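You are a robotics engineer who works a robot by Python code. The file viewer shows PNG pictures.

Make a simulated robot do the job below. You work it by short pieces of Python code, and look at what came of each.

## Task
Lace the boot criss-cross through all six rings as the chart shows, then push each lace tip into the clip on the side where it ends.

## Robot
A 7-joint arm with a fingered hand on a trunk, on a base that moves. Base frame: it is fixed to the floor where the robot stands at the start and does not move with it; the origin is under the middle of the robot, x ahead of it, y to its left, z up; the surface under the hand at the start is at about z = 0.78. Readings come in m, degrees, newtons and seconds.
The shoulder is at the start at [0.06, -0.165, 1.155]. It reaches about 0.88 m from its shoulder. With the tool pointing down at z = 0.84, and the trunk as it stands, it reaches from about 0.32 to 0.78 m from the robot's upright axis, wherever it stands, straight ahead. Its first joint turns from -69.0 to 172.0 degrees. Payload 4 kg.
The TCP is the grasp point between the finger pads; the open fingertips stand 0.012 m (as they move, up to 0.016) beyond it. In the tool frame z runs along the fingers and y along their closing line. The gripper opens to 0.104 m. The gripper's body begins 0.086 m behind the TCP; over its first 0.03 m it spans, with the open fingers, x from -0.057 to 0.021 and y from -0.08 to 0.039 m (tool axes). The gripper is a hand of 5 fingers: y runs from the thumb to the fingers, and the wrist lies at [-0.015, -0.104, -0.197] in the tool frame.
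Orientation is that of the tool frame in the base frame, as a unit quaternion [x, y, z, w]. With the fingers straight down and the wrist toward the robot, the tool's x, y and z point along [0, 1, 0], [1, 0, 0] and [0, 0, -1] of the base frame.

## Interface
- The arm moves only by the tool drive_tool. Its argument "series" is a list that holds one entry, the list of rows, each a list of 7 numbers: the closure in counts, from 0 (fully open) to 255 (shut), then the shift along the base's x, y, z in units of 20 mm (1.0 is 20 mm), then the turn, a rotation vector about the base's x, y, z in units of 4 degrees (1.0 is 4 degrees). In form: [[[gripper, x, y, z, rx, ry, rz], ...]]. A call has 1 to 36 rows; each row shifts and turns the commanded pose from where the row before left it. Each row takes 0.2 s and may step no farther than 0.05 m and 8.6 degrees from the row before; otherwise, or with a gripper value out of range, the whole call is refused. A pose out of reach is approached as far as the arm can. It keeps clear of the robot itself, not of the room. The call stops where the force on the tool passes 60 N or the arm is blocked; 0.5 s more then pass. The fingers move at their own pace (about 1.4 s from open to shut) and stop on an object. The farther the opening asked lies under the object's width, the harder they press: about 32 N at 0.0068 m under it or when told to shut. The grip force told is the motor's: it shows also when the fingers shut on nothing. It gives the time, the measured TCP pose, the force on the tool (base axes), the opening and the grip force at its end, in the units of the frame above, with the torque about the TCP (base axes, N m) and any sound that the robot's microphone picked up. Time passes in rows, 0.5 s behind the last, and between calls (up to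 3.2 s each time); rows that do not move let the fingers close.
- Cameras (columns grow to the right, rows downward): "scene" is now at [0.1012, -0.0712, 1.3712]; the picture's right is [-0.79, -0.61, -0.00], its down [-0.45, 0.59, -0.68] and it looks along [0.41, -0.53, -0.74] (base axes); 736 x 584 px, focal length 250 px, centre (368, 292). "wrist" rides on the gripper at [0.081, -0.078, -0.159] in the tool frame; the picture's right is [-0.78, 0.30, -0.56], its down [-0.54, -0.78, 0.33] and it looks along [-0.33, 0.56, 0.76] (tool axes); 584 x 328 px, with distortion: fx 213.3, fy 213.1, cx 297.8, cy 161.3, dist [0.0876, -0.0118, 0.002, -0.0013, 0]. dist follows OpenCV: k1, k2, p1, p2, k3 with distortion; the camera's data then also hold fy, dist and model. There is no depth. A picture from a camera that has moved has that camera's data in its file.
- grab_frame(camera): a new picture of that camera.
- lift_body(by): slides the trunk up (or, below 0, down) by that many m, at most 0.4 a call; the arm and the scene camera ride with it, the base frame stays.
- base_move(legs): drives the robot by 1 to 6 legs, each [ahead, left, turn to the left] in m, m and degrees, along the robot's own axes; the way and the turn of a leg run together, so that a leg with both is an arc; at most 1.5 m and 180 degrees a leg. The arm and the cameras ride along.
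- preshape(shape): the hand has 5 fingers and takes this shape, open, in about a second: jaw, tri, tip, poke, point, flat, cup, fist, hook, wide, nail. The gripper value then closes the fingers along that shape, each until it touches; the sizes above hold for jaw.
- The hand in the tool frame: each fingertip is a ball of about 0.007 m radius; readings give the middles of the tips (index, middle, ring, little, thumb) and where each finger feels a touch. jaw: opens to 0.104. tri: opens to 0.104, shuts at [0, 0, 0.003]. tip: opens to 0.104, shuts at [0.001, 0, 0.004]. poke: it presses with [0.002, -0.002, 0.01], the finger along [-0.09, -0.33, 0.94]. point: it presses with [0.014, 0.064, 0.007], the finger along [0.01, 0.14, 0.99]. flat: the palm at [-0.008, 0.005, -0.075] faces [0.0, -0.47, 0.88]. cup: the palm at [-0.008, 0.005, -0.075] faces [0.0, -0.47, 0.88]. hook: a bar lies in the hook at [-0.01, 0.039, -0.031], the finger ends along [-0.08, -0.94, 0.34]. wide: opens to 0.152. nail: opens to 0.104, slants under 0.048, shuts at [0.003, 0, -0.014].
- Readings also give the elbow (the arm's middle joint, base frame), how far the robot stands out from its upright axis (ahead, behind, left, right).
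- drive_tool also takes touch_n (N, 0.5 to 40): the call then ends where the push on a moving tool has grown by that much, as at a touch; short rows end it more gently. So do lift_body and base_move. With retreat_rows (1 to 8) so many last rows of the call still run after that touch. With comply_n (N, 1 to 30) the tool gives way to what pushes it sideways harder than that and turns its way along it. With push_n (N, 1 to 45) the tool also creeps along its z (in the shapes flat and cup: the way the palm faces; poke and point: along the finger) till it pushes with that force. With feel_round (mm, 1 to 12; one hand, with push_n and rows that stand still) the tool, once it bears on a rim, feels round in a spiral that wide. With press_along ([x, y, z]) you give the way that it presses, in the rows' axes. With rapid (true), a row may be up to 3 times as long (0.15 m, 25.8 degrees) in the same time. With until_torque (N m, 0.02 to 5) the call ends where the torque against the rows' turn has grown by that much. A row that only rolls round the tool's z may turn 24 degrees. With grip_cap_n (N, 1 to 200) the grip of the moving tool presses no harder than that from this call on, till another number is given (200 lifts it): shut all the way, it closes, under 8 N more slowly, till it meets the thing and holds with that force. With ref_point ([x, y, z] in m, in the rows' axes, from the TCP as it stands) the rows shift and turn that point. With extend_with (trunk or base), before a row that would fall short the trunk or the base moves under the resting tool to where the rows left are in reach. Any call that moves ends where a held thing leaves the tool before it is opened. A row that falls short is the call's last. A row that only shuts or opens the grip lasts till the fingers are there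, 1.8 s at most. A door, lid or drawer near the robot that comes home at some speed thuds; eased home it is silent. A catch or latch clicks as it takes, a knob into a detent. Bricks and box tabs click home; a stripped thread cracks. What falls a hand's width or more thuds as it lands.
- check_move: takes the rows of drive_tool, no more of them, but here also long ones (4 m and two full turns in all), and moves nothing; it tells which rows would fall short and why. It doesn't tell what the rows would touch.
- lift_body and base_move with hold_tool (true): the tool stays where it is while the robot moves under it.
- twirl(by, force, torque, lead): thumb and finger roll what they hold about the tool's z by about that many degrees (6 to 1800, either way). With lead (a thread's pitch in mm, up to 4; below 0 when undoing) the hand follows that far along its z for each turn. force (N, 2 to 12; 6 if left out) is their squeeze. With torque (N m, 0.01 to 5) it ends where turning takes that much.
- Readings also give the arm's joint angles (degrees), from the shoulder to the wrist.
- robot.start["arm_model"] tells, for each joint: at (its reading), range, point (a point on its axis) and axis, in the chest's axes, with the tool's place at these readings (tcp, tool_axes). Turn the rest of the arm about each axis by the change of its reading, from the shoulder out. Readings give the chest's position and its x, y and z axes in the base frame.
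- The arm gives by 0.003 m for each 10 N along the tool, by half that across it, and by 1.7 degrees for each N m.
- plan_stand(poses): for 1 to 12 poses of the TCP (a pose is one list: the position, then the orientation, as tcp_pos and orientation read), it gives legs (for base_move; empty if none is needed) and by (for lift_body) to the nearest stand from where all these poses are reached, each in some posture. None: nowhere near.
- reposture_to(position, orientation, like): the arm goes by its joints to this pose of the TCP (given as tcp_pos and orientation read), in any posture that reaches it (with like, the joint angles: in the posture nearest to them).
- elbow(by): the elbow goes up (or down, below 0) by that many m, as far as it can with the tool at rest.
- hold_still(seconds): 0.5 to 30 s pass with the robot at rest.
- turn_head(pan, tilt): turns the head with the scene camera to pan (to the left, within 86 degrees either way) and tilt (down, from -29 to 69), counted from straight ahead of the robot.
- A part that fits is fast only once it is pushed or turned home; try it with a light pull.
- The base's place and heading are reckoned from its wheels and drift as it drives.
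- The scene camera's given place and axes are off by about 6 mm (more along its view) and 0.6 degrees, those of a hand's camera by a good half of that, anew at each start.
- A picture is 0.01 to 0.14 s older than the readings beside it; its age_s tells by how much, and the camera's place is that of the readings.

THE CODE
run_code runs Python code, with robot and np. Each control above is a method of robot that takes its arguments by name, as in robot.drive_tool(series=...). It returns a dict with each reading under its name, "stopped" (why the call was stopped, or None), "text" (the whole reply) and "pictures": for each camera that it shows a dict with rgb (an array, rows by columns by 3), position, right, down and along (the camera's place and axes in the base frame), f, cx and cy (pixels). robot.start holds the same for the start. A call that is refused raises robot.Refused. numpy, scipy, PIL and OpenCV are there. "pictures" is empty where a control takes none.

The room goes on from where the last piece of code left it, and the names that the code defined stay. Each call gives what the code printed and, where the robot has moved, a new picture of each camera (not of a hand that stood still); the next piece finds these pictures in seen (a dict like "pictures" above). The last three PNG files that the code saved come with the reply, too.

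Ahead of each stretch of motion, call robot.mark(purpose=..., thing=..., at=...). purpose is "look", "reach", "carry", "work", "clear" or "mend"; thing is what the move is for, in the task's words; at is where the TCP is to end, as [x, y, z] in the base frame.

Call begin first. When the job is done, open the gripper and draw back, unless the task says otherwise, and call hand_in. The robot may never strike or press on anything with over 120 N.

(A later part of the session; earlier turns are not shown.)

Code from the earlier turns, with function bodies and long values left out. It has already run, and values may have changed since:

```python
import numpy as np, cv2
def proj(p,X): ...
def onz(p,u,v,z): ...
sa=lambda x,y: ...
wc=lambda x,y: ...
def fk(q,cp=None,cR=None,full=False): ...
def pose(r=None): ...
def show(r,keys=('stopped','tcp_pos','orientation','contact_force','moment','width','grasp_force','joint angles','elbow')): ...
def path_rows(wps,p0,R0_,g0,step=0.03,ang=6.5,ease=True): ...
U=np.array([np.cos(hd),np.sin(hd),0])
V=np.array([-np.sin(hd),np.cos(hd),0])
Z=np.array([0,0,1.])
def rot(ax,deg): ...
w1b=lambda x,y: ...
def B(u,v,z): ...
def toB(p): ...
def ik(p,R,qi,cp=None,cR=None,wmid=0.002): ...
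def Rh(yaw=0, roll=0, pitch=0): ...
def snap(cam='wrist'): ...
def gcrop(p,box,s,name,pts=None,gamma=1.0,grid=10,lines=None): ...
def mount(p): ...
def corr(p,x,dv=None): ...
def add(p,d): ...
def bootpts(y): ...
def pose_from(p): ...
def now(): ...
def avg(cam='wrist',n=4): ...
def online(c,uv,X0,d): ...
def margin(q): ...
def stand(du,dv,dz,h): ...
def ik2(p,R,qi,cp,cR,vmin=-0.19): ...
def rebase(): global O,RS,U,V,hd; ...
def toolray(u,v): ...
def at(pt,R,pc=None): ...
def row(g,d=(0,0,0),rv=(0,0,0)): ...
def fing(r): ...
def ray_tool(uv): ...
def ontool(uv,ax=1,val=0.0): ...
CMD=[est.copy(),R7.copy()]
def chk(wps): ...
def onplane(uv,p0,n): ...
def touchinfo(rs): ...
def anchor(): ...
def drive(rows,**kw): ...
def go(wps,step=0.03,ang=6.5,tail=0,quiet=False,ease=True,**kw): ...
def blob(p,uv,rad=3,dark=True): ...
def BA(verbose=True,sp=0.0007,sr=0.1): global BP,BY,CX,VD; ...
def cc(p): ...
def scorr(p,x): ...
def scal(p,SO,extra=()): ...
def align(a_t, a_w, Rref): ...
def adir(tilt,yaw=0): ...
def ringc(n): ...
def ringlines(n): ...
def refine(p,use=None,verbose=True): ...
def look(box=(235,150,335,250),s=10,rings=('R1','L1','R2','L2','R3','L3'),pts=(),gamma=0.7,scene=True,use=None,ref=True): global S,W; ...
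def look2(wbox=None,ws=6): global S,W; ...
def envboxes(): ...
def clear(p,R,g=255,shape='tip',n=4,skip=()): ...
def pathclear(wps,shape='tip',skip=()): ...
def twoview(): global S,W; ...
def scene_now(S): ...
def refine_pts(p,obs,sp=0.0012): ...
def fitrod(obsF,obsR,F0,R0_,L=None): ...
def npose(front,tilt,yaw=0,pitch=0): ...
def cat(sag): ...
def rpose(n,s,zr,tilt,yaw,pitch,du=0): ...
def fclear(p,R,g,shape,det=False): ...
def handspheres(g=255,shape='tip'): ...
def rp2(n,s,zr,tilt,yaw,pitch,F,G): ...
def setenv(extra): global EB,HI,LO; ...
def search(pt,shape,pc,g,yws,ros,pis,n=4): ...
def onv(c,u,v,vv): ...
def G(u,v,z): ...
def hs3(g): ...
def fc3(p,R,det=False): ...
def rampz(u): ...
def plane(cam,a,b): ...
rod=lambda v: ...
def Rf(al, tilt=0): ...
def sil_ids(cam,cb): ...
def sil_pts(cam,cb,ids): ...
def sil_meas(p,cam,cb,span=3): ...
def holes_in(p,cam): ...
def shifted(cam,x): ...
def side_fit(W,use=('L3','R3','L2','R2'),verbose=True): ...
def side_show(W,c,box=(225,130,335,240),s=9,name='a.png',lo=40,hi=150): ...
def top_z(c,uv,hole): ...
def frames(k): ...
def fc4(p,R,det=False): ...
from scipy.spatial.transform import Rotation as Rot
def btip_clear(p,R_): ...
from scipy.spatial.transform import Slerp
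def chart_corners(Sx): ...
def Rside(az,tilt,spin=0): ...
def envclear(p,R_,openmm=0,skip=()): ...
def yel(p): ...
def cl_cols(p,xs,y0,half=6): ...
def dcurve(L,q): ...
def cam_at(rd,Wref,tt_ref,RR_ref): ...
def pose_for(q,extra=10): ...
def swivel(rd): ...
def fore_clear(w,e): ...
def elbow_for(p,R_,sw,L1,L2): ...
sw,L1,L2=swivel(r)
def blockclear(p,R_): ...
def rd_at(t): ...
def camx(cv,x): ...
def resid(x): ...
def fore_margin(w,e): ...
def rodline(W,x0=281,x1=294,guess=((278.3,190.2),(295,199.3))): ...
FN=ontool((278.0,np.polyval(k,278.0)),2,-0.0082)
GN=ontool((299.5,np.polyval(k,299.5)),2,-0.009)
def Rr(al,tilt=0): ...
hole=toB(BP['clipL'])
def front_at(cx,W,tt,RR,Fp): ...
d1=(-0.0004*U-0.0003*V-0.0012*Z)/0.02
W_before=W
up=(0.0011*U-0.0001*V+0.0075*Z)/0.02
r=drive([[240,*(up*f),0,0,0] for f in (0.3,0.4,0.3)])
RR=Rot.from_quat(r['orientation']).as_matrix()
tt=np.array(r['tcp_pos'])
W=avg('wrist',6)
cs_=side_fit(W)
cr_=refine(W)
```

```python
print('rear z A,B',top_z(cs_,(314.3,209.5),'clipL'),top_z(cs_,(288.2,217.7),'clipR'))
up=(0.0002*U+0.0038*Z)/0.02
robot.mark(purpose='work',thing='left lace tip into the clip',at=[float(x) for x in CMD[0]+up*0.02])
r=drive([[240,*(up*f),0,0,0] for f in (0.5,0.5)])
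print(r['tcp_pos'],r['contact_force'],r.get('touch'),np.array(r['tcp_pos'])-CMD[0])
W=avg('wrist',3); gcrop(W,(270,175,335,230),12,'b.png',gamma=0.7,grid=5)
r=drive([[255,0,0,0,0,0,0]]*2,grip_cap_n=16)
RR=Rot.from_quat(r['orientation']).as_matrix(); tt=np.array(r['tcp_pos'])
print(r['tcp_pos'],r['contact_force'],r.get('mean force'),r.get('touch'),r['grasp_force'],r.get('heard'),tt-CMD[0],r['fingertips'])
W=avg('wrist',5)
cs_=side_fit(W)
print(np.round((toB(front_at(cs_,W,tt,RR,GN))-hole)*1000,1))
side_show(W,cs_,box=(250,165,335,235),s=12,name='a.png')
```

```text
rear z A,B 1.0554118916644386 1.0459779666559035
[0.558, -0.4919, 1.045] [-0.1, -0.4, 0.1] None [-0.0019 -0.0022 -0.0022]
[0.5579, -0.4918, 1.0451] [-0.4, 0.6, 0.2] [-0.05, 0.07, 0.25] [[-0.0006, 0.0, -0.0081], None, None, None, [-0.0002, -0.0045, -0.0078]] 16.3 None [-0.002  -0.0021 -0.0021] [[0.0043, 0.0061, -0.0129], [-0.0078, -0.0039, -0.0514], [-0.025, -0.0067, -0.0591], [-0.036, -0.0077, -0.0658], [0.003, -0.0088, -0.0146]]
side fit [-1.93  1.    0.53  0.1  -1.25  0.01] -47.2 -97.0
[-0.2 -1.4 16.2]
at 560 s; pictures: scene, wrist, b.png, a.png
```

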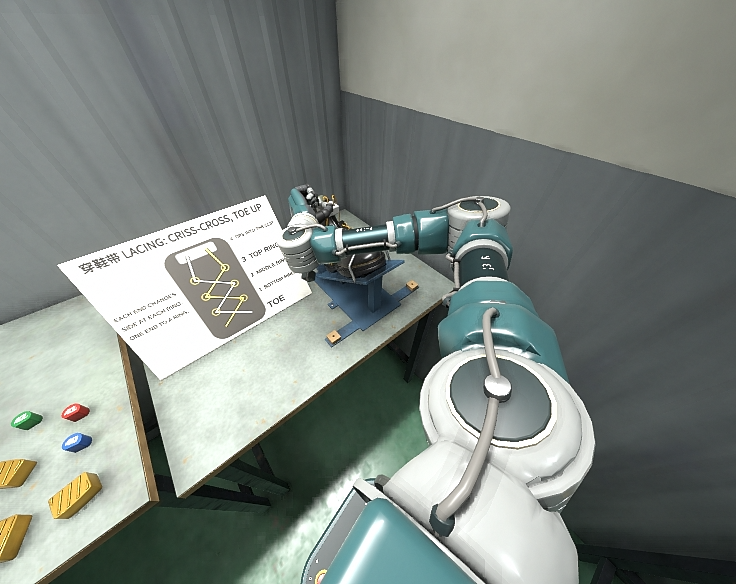

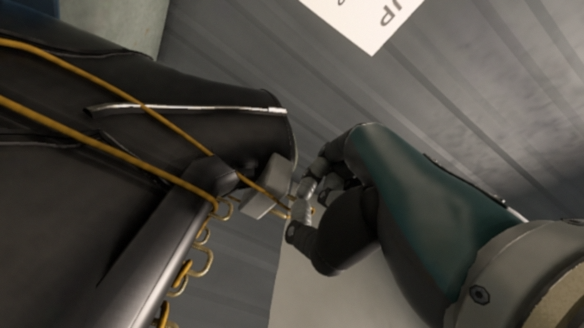

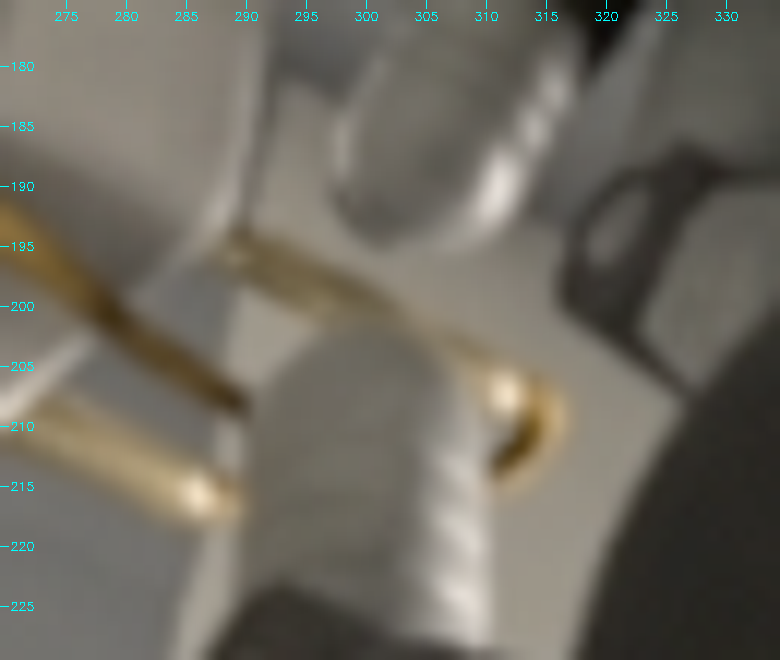

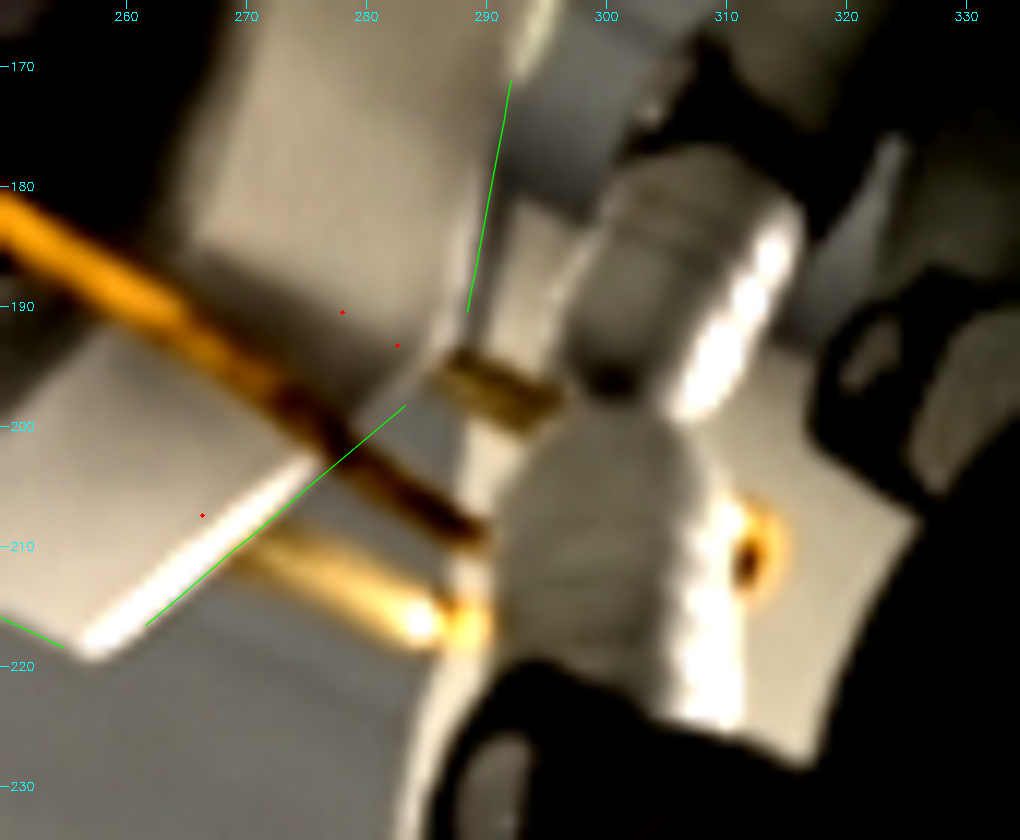

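```python
robot.mark(purpose='work',thing='left lace tip into the clip',at=[float(x) for x in CMD[0]-Z*0.006])
r=drive([[255,0,0,-0.06,0,0,0]]*5,touch_n=9)
RR=Rot.from_quat(r['orientation']).as_matrix(); tt=np.array(r['tcp_pos'])
print(r['stopped'],r['tcp_pos'],r['contact_force'],r['moment'],r.get('touch'),r['grasp_force'],r.get('heard'),tt-CMD[0])
W=avg('wrist',5)
cs_=side_fit(W)
print(np.round((toB(front_at(cs_,W,tt,RR,GN))-hole)*1000,1))
side_show(W,cs_,box=(250,165,335,235),s=12,name='a.png')
```

```text
None [0.5611, -0.4902, 1.0417] [-0.2, 1.0, 5.4] [0.07, 0.02, 0.01] [[0.0015, 0.0008, -0.0076], None, None, None, [0.0011, -0.0022, -0.0097]] 15.7 None [ 0.0012 -0.0005  0.0005]
side fit [-0.4   1.6  -0.1   0.11 -1.02  0.12] -38.8 -92.9
[ 4.1  1.5 12.3]
at 561 s; pictures: scene, wrist, a.png
```

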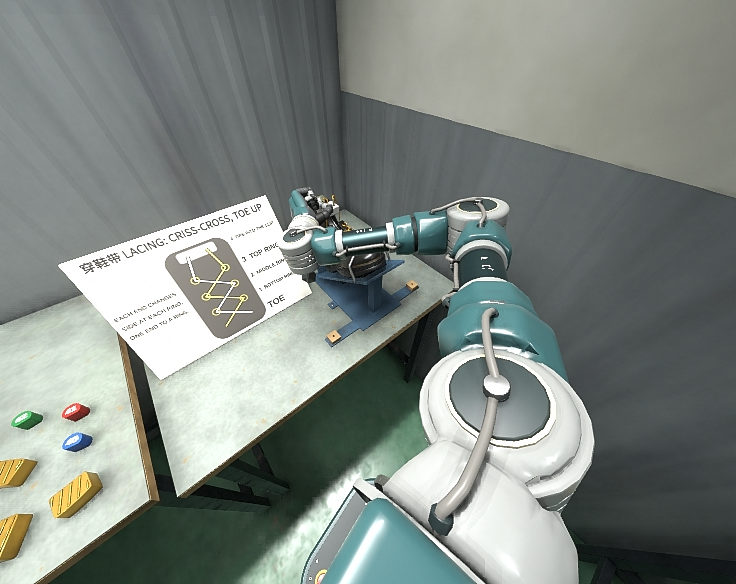

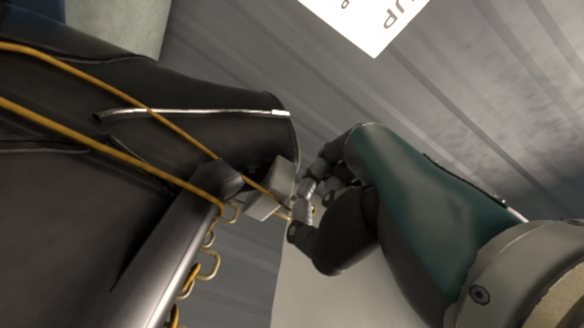

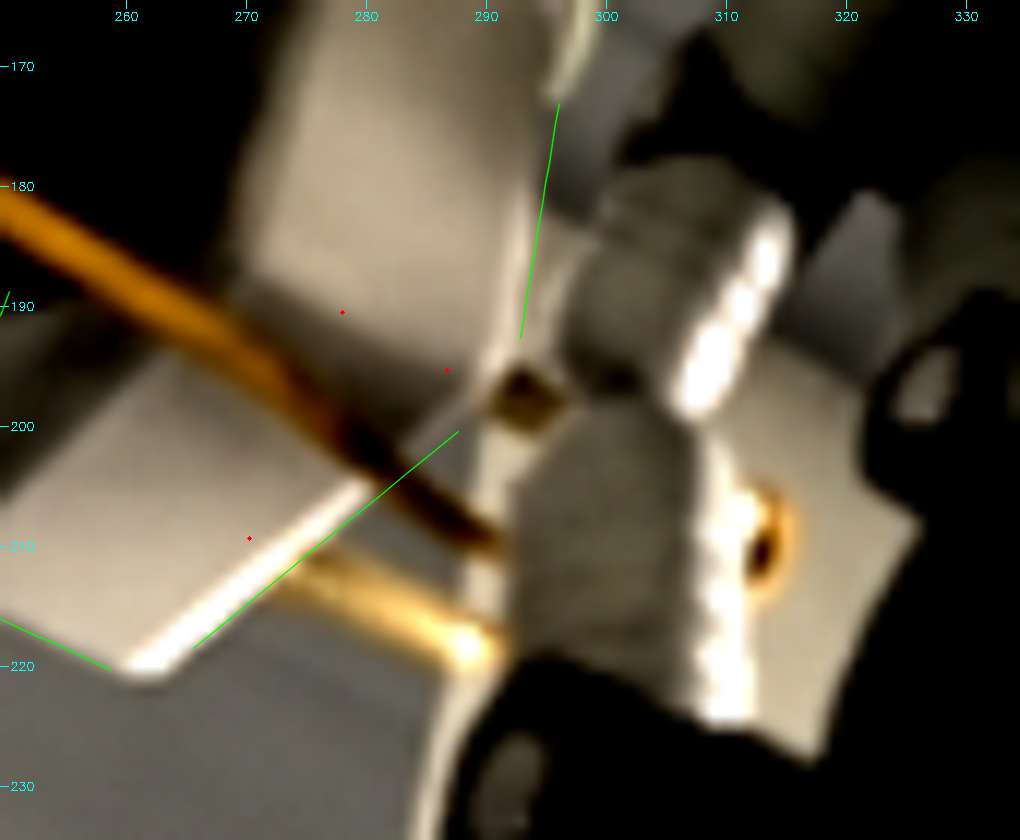

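```python
robot.mark(purpose='work',thing='left lace tip into the clip',at=[float(x) for x in CMD[0]-Z*0.005])
r=drive([[255,0,0,-0.05,0,0,0]]*5,touch_n=6)
RR=Rot.from_quat(r['orientation']).as_matrix(); tt=np.array(r['tcp_pos'])
print(r['stopped'],r['tcp_pos'],r['contact_force'],r['moment'],r.get('touch'),r['grasp_force'],r.get('heard'),tt-CMD[0])
W=avg('wrist',5)
cs_=side_fit(W)
print(np.round((toB(front_at(cs_,W,tt,RR,GN))-hole)*1000,1))
side_show(W,cs_,box=(250,165,335,235),s=12,name='a.png')
```

```text
None [0.5589, -0.49, 1.0378] [2.4, -0.3, 8.2] [0.06, -0.01, -0.03] [[0.0017, 0.0009, -0.0088], None, None, None, [0.001, -0.0032, -0.0083]] 15.8 snap [-0.001  -0.0003  0.0016]
side fit [-0.7   0.89 -0.49 -0.15 -0.15 -0.08] -42.2 -98.1
[1.6 0.5 7.9]
at 563 s; pictures: scene, wrist, a.png
```

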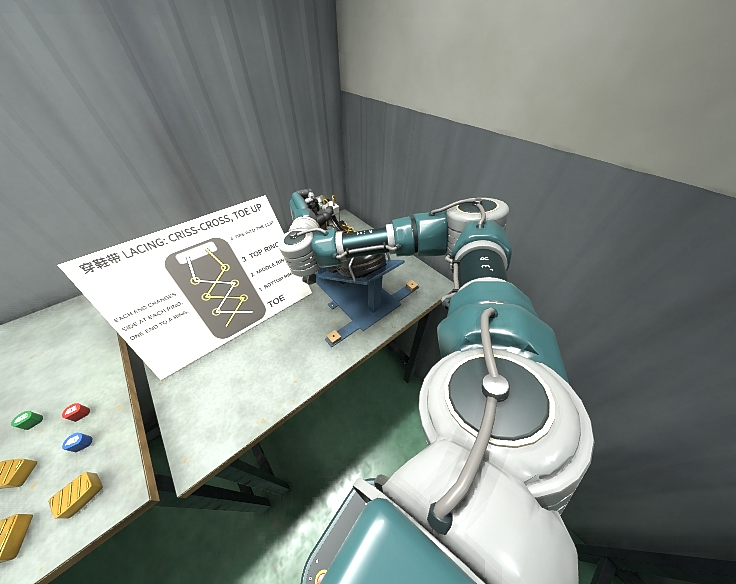

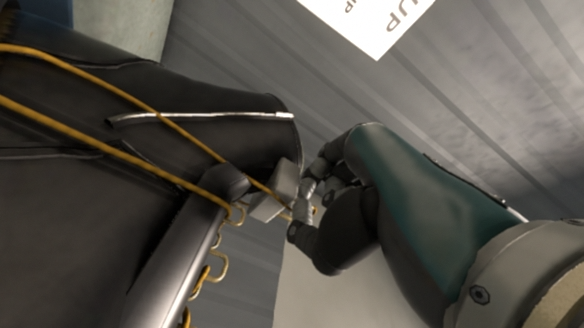

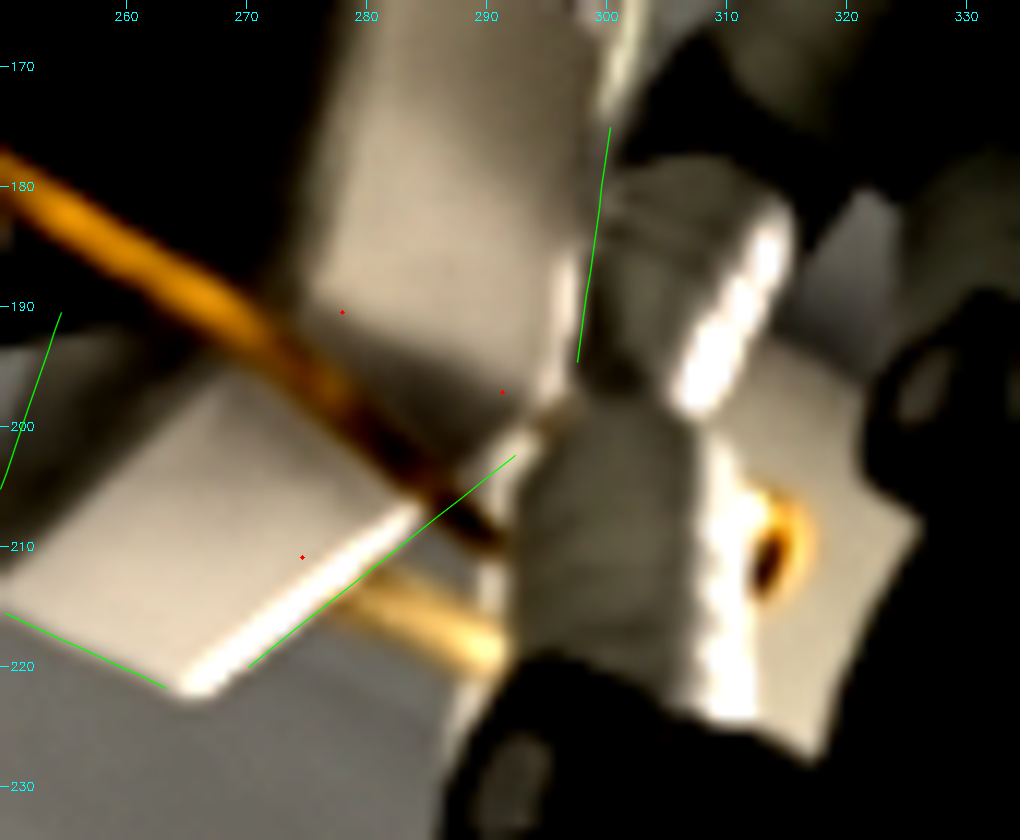

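```python
cr_=refine(W)
for cx in (cs_,cr_,W):
    print('A top',top_z(cx,(317.6,210.3),'clipL'),'A spot',top_z(cx,(312.5,207.5),'clipL'),'B spot',top_z(cx,(292.3,219.3),'clipR'))
print(r['text'])
```

```text
view shift uvz mm [ 0.1 -0.4 -0. ] holes 0
A top 1.054563410631352 A spot 1.0488284602544578 B spot 1.046281554694616
A top 1.0541643402515872 A spot 1.048482867828334 B spot 1.0460374587588863
A top 1.056400902175845 A spot 1.0506404323983143 B spot 1.0480343839882293
time_s: 562.7
tcp_pos: [0.5589, -0.49, 1.0378]
orientation: [0.502, 0.514, -0.467, 0.515]
contact_force: [2.4, -0.3, 8.2]
moment: [0.06, -0.01, -0.03]
width: 0.0
grasp_force: 15.8
shape: nail
fingertips: [[0.0043, 0.0061, -0.0129], [-0.008, -0.0032, -0.0588], [-0.0242, -0.0035, -0.066], [-0.0367, -0.0051, -0.0697], [0.0021, -0.008, -0.0148]]
touch: [[0.0017, 0.0009, -0.0088], -, -, -, [0.001, -0.0032, -0.0083]]
joint angles: [70.1, 71.0, -83.8, 109.4, -10.6, -88.5, 12.6]
elbow: [0.1809, -0.477, 1.1205]
joints allow a turn about the tool's z of: [180.0, -160.0]
trunk travel left (down, up): [-0.651, 0.259]
robot x, y, heading: [-0.0025, 0.0019, -0.3]
stands out: [0.607, 0.24, 0.24, 0.552]
chest position: [0.0022, -0.0025, 1.1556]
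chest axes: [[1.0, 0.0002, -0.0016], [-0.0002, 1.0, 0.0031], [0.0016, -0.0031, 1.0]]
head pan, tilt: [-52.4, 47.3]
heard: snap
at 563 s; pictures: none, as the robot has not moved
```

```python
d1=(0.0003*U-0.0009*Z)/0.02
robot.mark(purpose='work',thing='left lace tip into the clip',at=[float(x) for x in CMD[0]-Z*0.0027])
r=drive([[255,*d1,0,0,0]]*3,touch_n=5,grip_cap_n=20)
RR=Rot.from_quat(r['orientation']).as_matrix(); tt=np.array(r['tcp_pos'])
print(r['stopped'],r['tcp_pos'],r['contact_force'],r['moment'],r.get('touch'),r['grasp_force'],r.get('heard'),tt-CMD[0])
W=avg('wrist',5)
cs_=side_fit(W)
print(np.round((toB(front_at(cs_,W,tt,RR,GN))-hole)*1000,1))
side_show(W,cs_,box=(250,165,335,235),s=12,name='a.png')
```

```text
None [0.558, -0.4905, 1.0351] [-0.2, 0.9, 7.1] [0.09, 0.01, -0.03] [[0.002, 0.001, -0.0082], None, None, None, [0.0011, -0.0019, -0.0095]] 20.1 None [-0.0028 -0.0006  0.0016]
side fit [-1.    0.5  -0.8  -0.08 -0.11 -0.25] -40.2 -101.3
[ 0.5 -0.6  4.9]
at 564 s; pictures: scene, wrist, a.png
```

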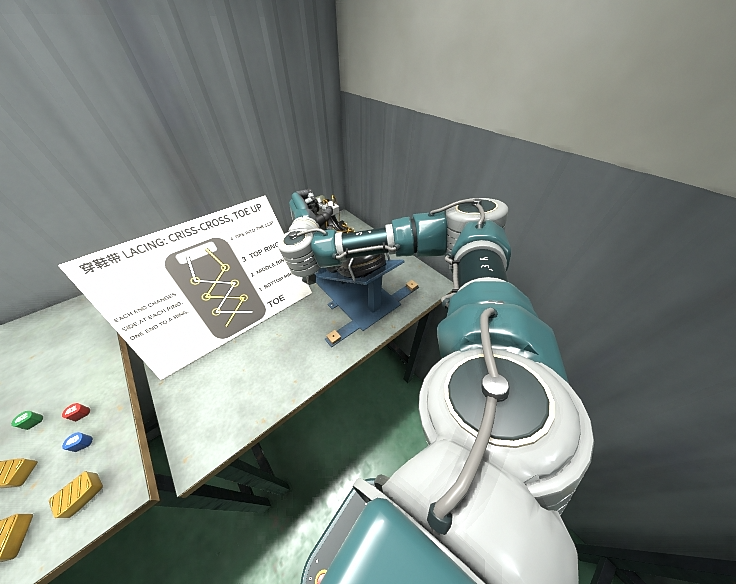

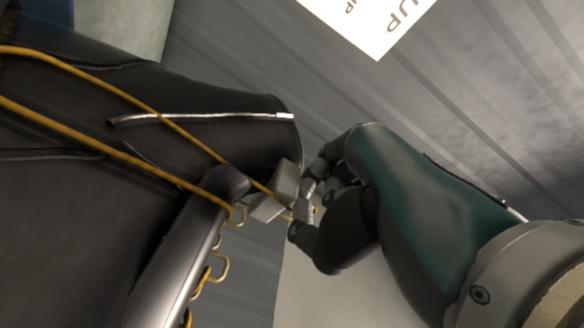

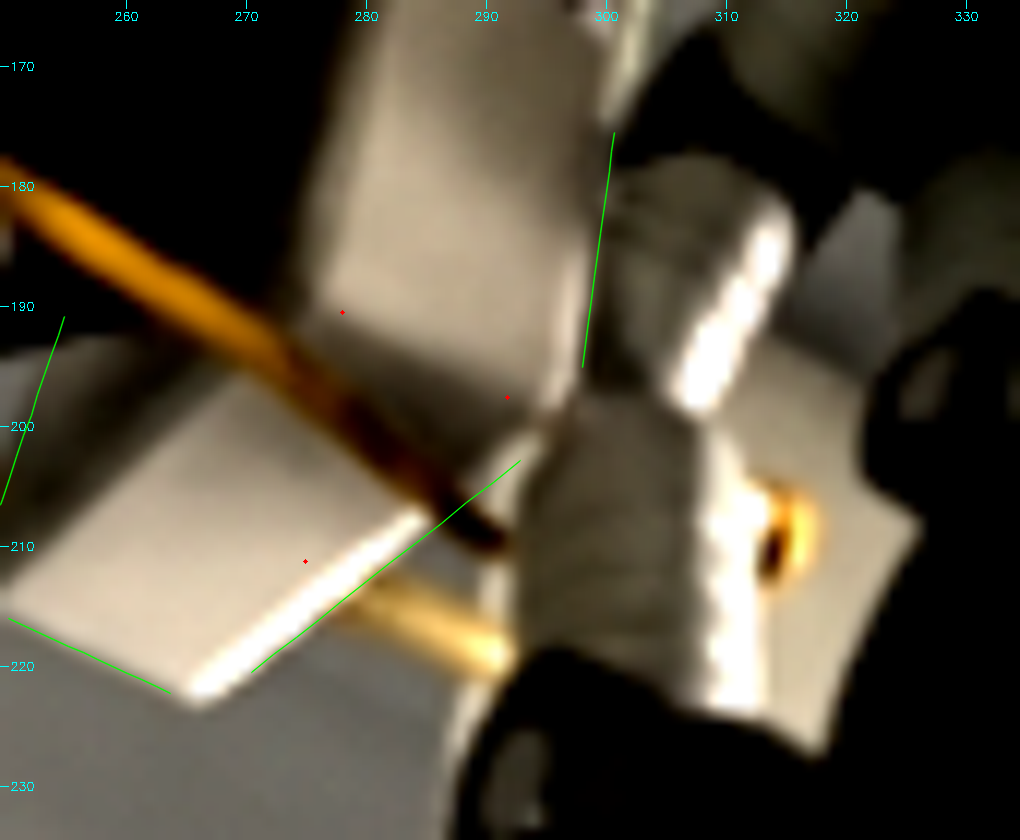

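```python
zb=-CMD[1][:,2].copy(); zb[2]=0; zb/=np.linalg.norm(zb)
pend=CMD[0]+zb*0.03+Z*0.012
robot.mark(purpose='clear',thing='left lace tip',at=[float(x) for x in pend])
r=drive([[232,0,0,0,0,0,0]])
print(r['tcp_pos'],r['contact_force'],r.get('touch'),r['width'],r.get('heard'))
d=zb/0.02
r=drive([[232,*(d*0.003+Z*0.1),0,0,0],[232,*(d*0.006+Z*0.12),0,0,0],[232,*(d*0.01+Z*0.18),0,0,0],[232,*(d*0.011+Z*0.2),0,0,0]])
RR=Rot.from_quat(r['orientation']).as_matrix(); tt=np.array(r['tcp_pos'])
print(r['tcp_pos'],r['contact_force'],r.get('touch'),r.get('heard'))
W=avg('wrist',6); S=avg('scene',4)
cs_=side_fit(W)
side_show(W,cs_,box=(225,160,335,250),s=10,name='a.png')
gcrop(S,(290,170,380,260),10,'c.png',gamma=0.9)
```

```text
[0.5589, -0.4901, 1.0377] [0.2, 0.0, -0.1] None 0.0111 None
[0.5572, -0.4613, 1.0432] [-0.5, 0.3, 0.2] None None
side fit [-0.71  0.12 -1.05  0.18 -0.95  0.07] -46.1 -139.0
at 567 s; pictures: scene, wrist, a.png, c.png
```

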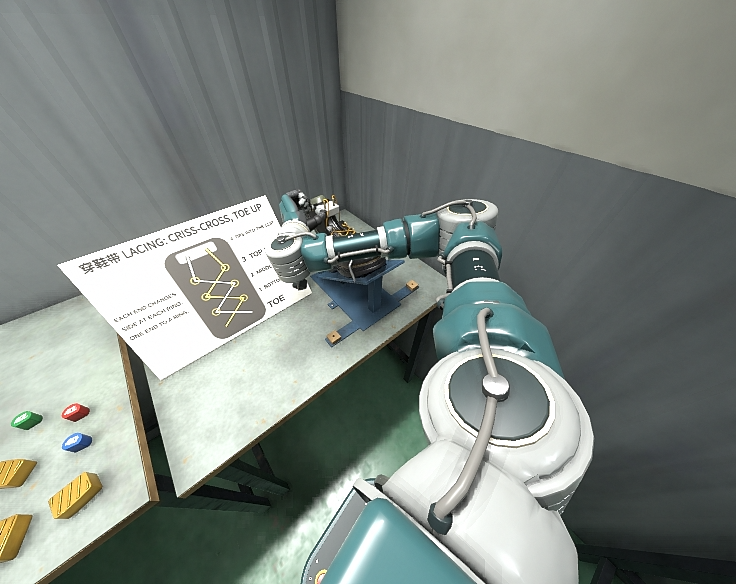

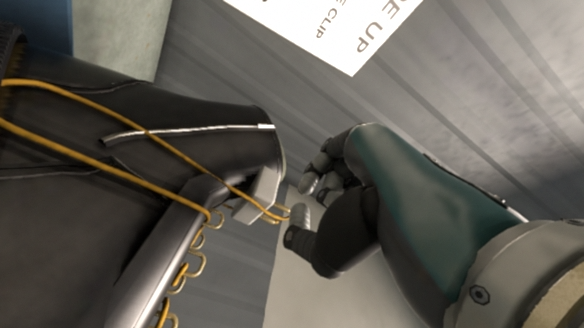

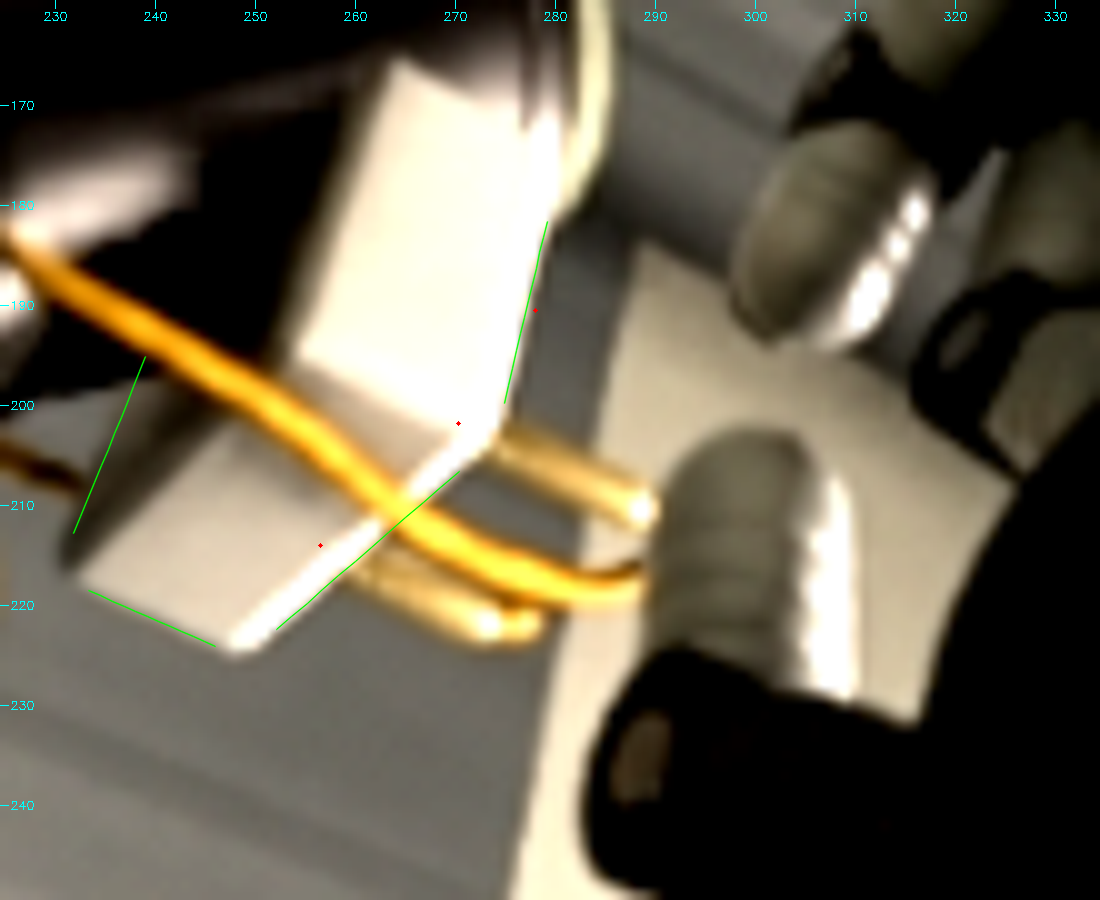

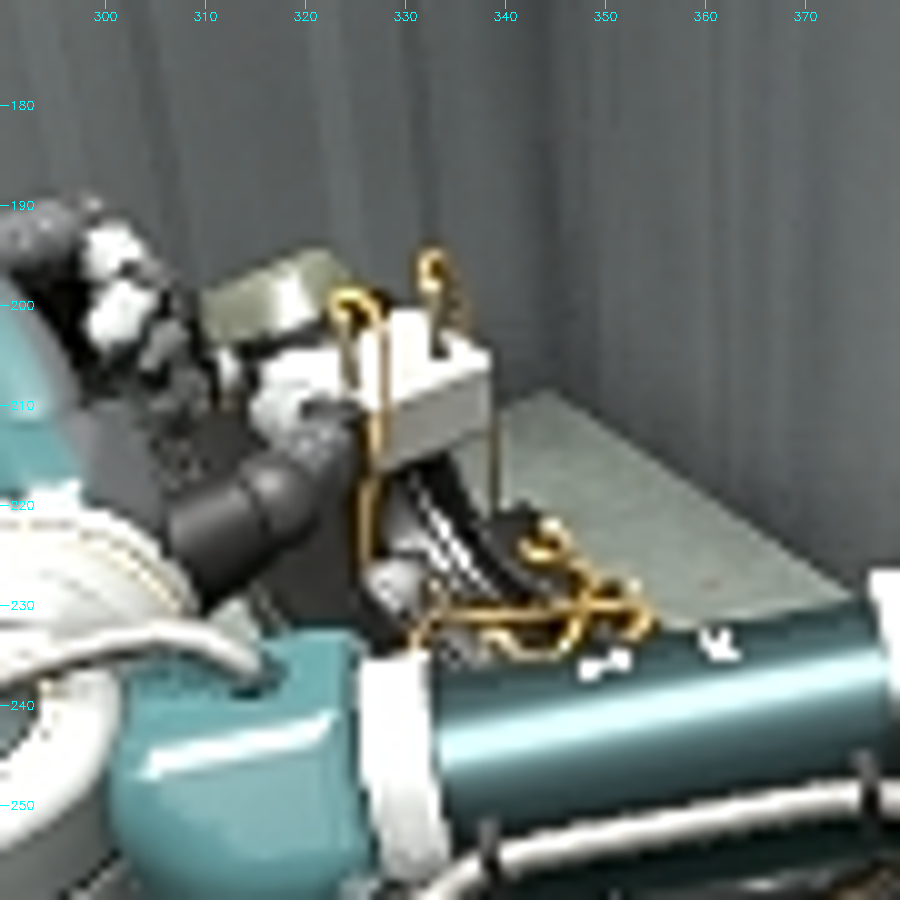

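```python
cr_=refine(W)
for cx in (cs_,cr_): print('A spot',top_z(cx,(288.8,210.4),'clipL'),'B spot',top_z(cx,(273.5,221.8),'clipR'))
# way back: out to the left and up, hand tipping down, opening
Rn=Rside(-72,30,0); Rz=Rside(-66,58,0)
wps=[(B(0.095,0.085,1.075),Rside(-73,14,0),200),(B(0.055,0.105,1.115),Rn,90),(B(0.02,0.10,1.15),Rz,0)]
pp=[(CMD[0],CMD[1],232)]+wps
for a,b in zip(pp[:-1],pp[1:]):
    s2=Slerp([0,1],Rot.from_matrix([a[1],b[1]]))
    for t in (0.5,1):
        p_=a[0]+(b[0]-a[0])*t; R_=s2(t).as_matrix()
        print(envclear(p_,R_,30)[:2],[fore_margin(*elbow_for(p_,R_,s_,L1,L2))[0] for s_ in (-70,-80,-90,-100)])
print(chk(wps))
cam_end=wps[-1][0]+Rz@np.array([0.081,-0.078,-0.159]); print(toB(cam_end))
Wx=cam_at({'orientation':Rot.from_matrix(Rz).as_quat(),'tcp_pos':wps[-1][0]},W,tt,RR)
print([np.round(proj(Wx,p)[0]) for p in (B(0.0256,0.02,0.985),B(0.0854,0.02,0.985),B(0.0854,-0.02,0.985),BP['clipL'],BP['clipR']+Z*0.025)])
```

```text
view shift uvz mm [-0.6 -0.2 -1.6] holes 0
A spot 1.047240893205707 B spot 1.0466237738147477
A spot 1.0465499756333938 B spot 1.0459570958696167
[(41.1, 'nail', 'shaft'), (66.1, 'nail', 'flap')] [72, 87, 106, 127]
[(71.5, 'nail', 'shaft'), (92.9, 'nail', 'flap')] [90, 109, 131, 155]
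[(95.7, 'nail', 'shaft'), (116.4, 'nail', 'flap')] [112, 139, 165, 191]
[(121.9, 'nail', 'shaft'), (139.8, 'nail', 'flap')] [135, 169, 199, 226]
[(141.0, 'nail', 'shaft'), (155.6, 'nail', 'flap')] [177, 215, 245, 273]
[(160.8, 'nail', 'shaft'), (171.7, 'nail', 'flap')] [222, 258, 287, 308]
every row is in reach

[-0.1135  0.208   1.2419]
[array([204., 236.]), array([233., 209.]), array([241., 228.]), array([268., 199.]), array([285., 214.])]
at 567 s; pictures: scene, wrist
```

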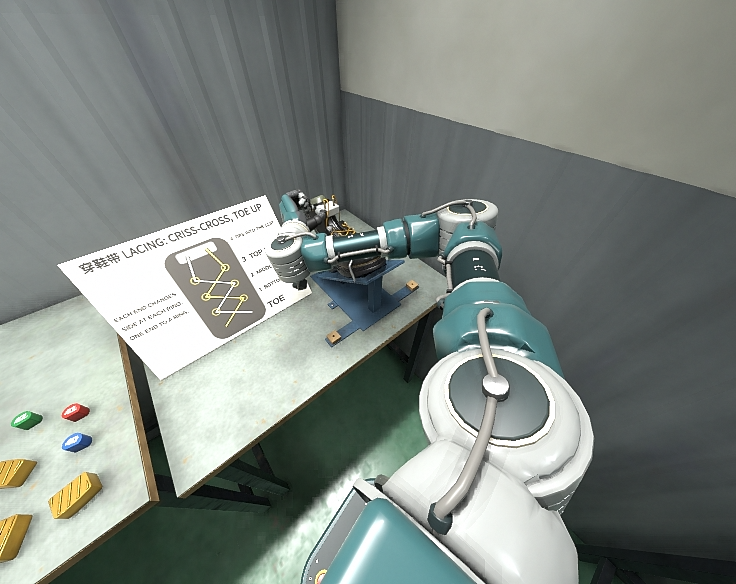

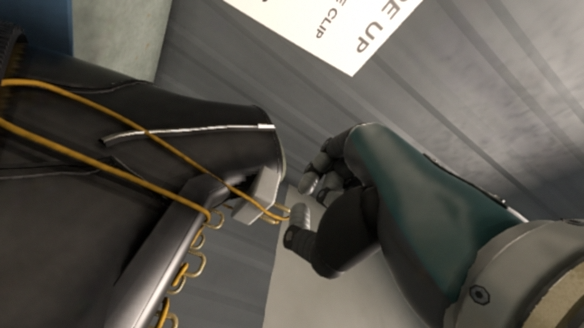

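```python
wps=[(B(0.098,0.08,1.07),Rside(-73,14,0),205),(B(0.065,0.10,1.105),Rside(-72,32,0),100),(B(0.04,0.105,1.135),Rside(-70,52,0),0)]
print(chk(wps))
robot.mark(purpose='clear',thing='boot',at=[float(x) for x in wps[-1][0]])
r=go(wps,step=0.02,ang=7,grip_cap_n=200)
print(r['text'])
W=avg('wrist',8); S=avg('scene',6)
q=proj(W,B(0.07,0,0.99))[0]; x0,y0=int(q[0]),int(q[1])
gcrop(W,(x0-70,y0-55,x0+70,y0+55),8,'a.png',gamma=0.7)
gcrop(S,(280,180,420,320),7,'b.png',gamma=0.9)
```

```text
every row is in reach

{'stopped': None, 'tcp_pos': [0.4926, -0.374, 1.1324], 'orientation': [0.624, 0.71, -0.215, 0.246], 'contact_force': [0.4, -0.3, 0.5], 'moment': [0.02, 0.01, -0.02], 'width': 0.0902, 'grasp_force': 0.0, 'joint angles': [83.4, 72.5, -54.5, 121.1, 52.1, -100.8, 12.9], 'elbow': [0.1766, -0.4835, 1.1553]}
{"joints allow a turn about the tool's z of": [40.0, -150.0]}
reading-cmd mm [-1.1 -0.9 -2.6] at [0.04  0.105 1.135]
time_s: 569.4
tcp_pos: [0.4926, -0.374, 1.1324]
orientation: [0.624, 0.71, -0.215, 0.246]
contact_force: [0.4, -0.3, 0.5]
moment: [0.02, 0.01, -0.02]
width: 0.0902
grasp_force: 0.0
shape: nail
fingertips: [[-0.0003, 0.0519, 0.0042], [-0.0084, -0.0041, -0.0465], [-0.0247, -0.0069, -0.0551], [-0.0368, -0.0075, -0.062], [-0.0001, -0.0521, 0.0027]]
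joint angles: [83.4, 72.5, -54.5, 121.1, 52.1, -100.8, 12.9]
elbow: [0.1766, -0.4835, 1.1553]
joints allow a turn about the tool's z of: [40.0, -150.0]
trunk travel left (down, up): [-0.651, 0.259]
robot x, y, heading: [-0.0025, 0.0019, -0.3]
stands out: [0.553, 0.24, 0.24, 0.563]
chest position: [0.0012, -0.0038, 1.158]
chest axes: [[1.0, 0.0, -0.0017], [0.0, 1.0, 0.0037], [0.0017, -0.0037, 1.0]]
head pan, tilt: [-52.4, 47.3]
at 570 s; pictures: scene, wrist, a.png, b.png
```

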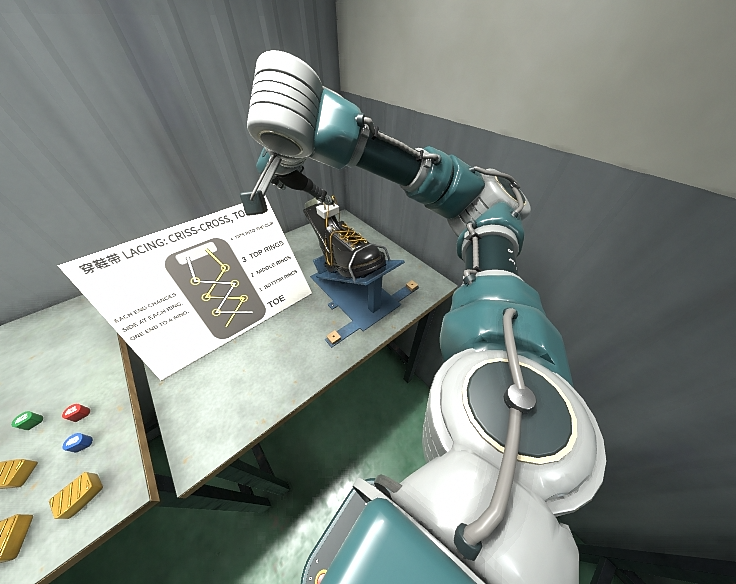

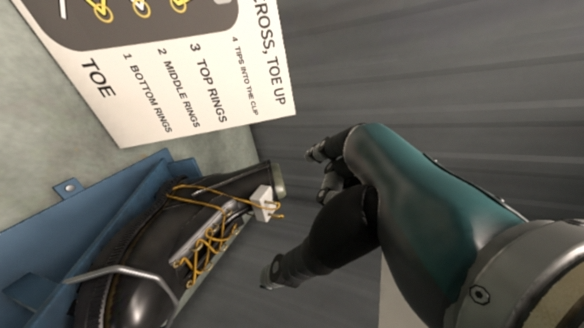

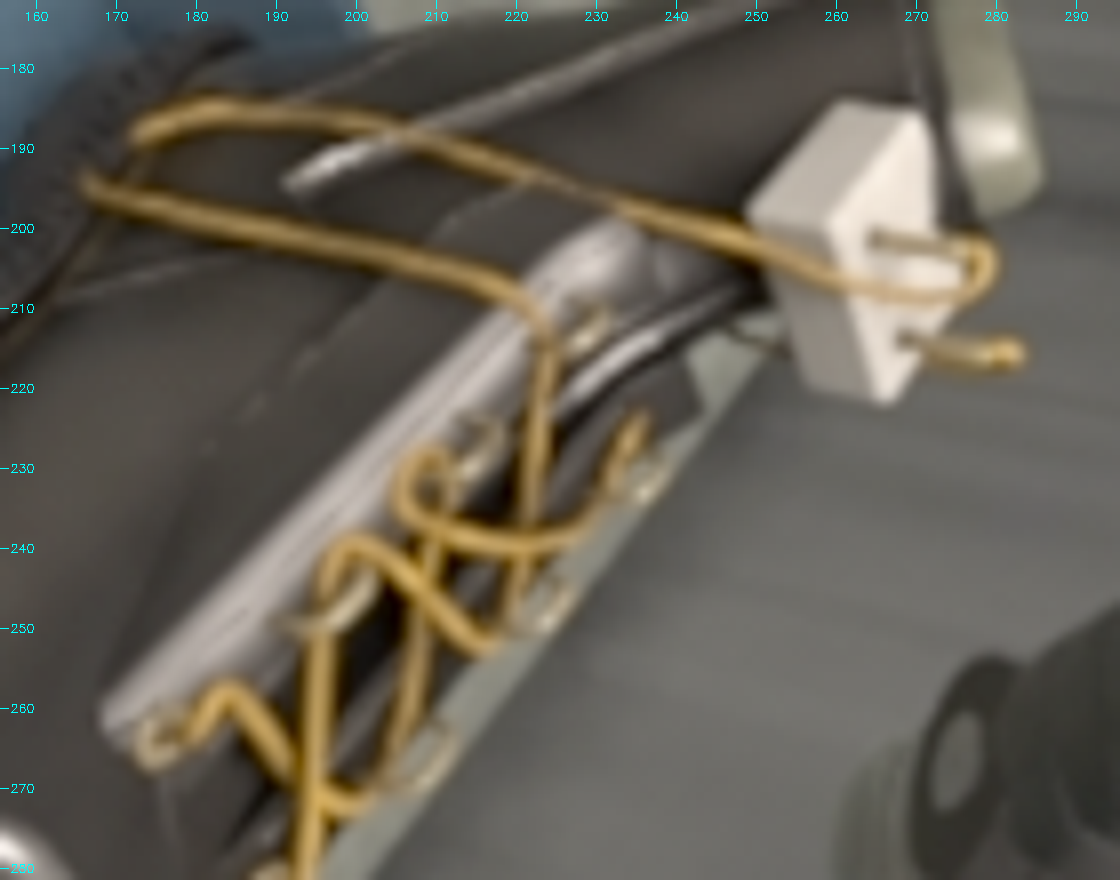

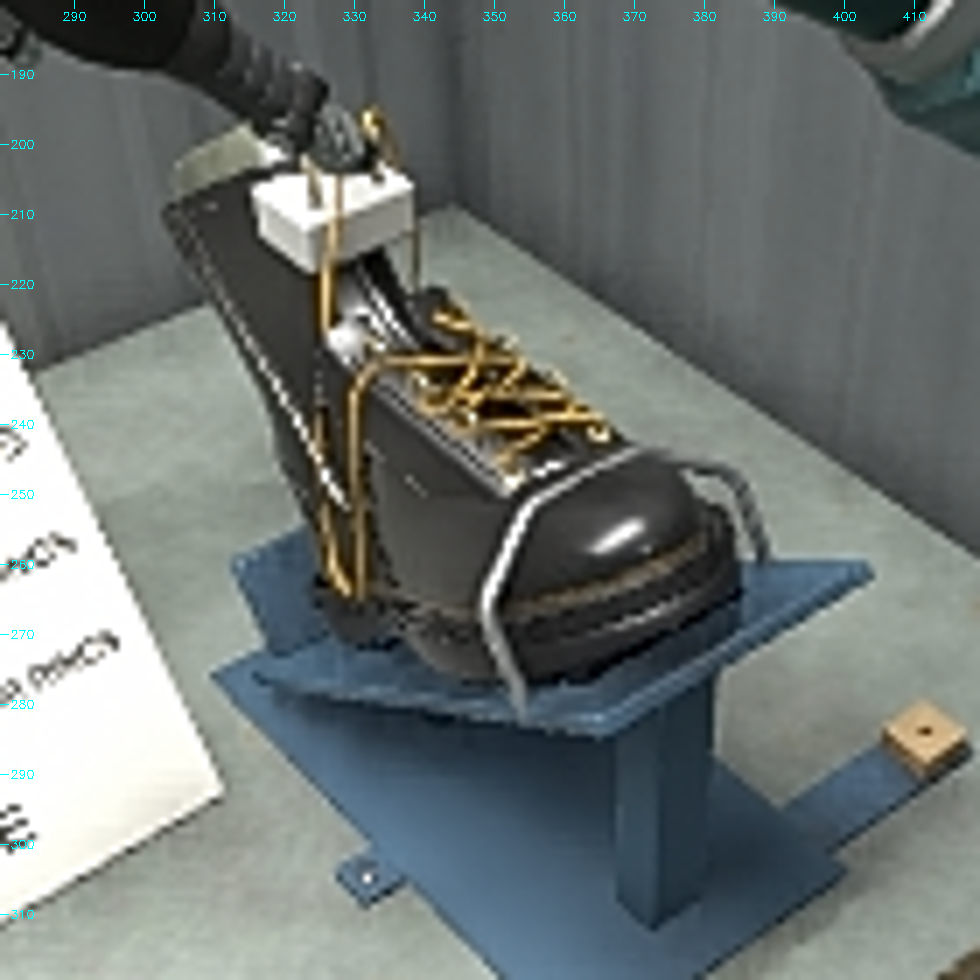

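```python
gcrop(W_before,(160,185,260,325),8,'a.png',gamma=0.7)
W=avg('wrist',10)
gcrop(W,(165,195,250,295),12,'b.png',gamma=0.7,grid=5)
cr_=refine(W)
print('tops',top_z(cr_,(277,201.8),'clipL'),top_z(cr_,(281,215.5),'clipR'))
```

```text
view shift uvz mm [ 0.7  0.2 -0.2] holes 0
tops 1.049212419240368 1.050740135365466
at 570 s; pictures: a.png, b.png
```

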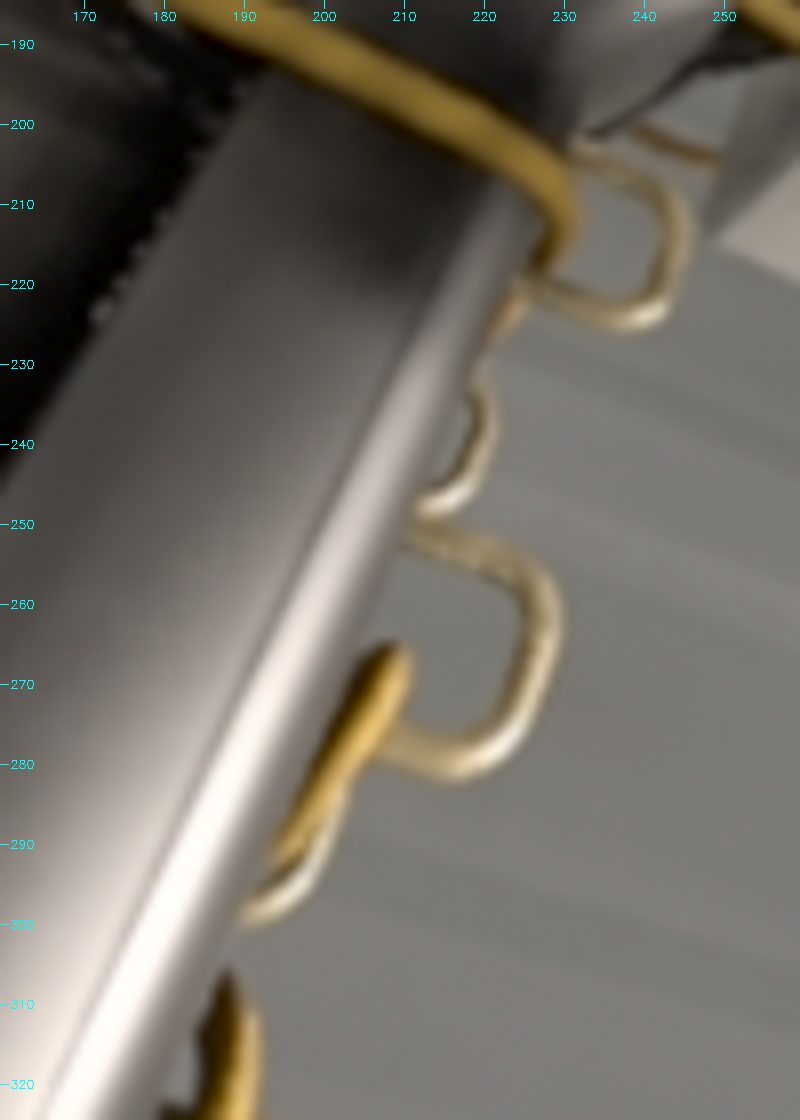

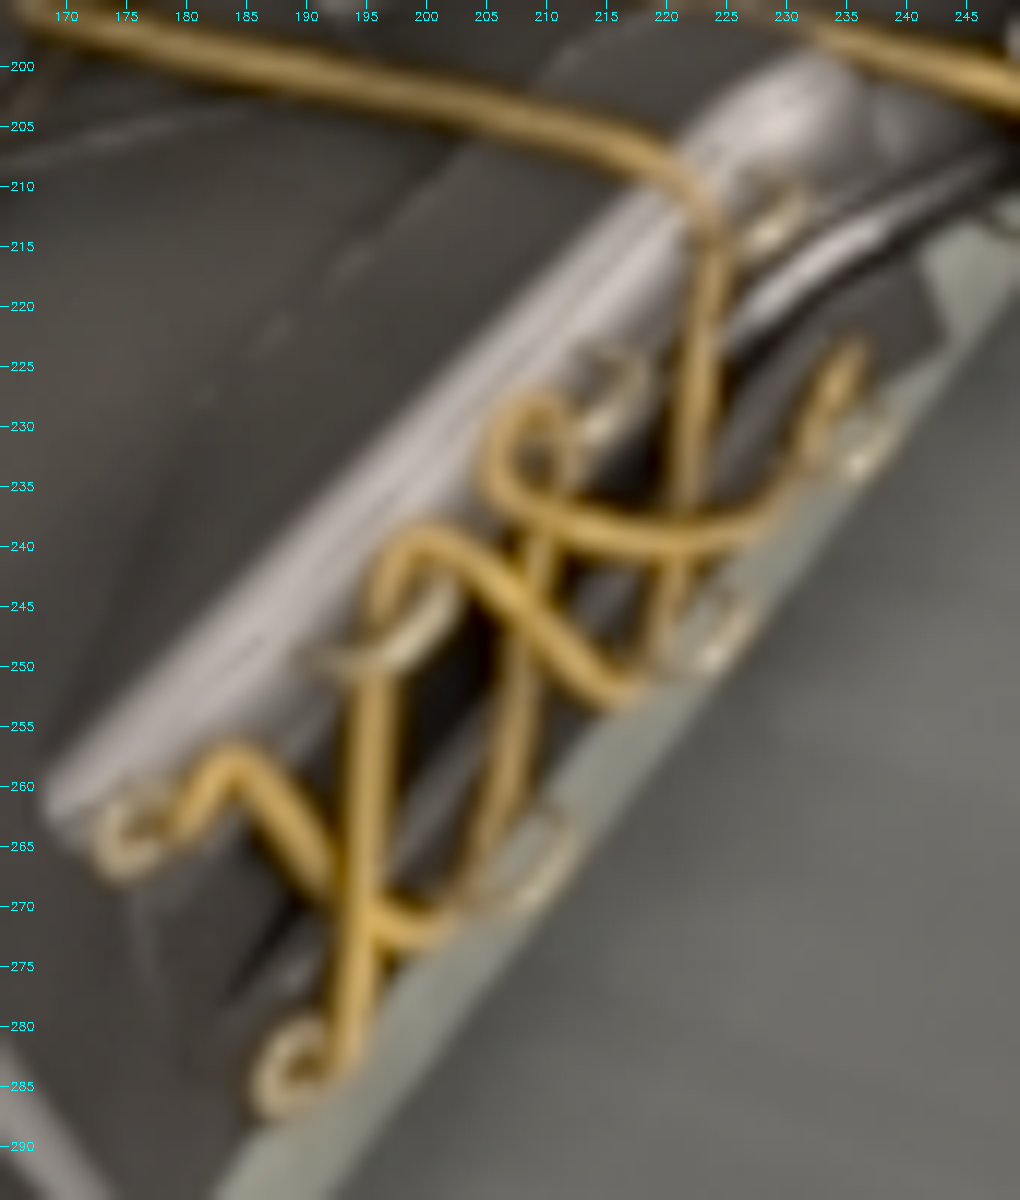

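Request:
hand_in()

```text
Handed in.
```

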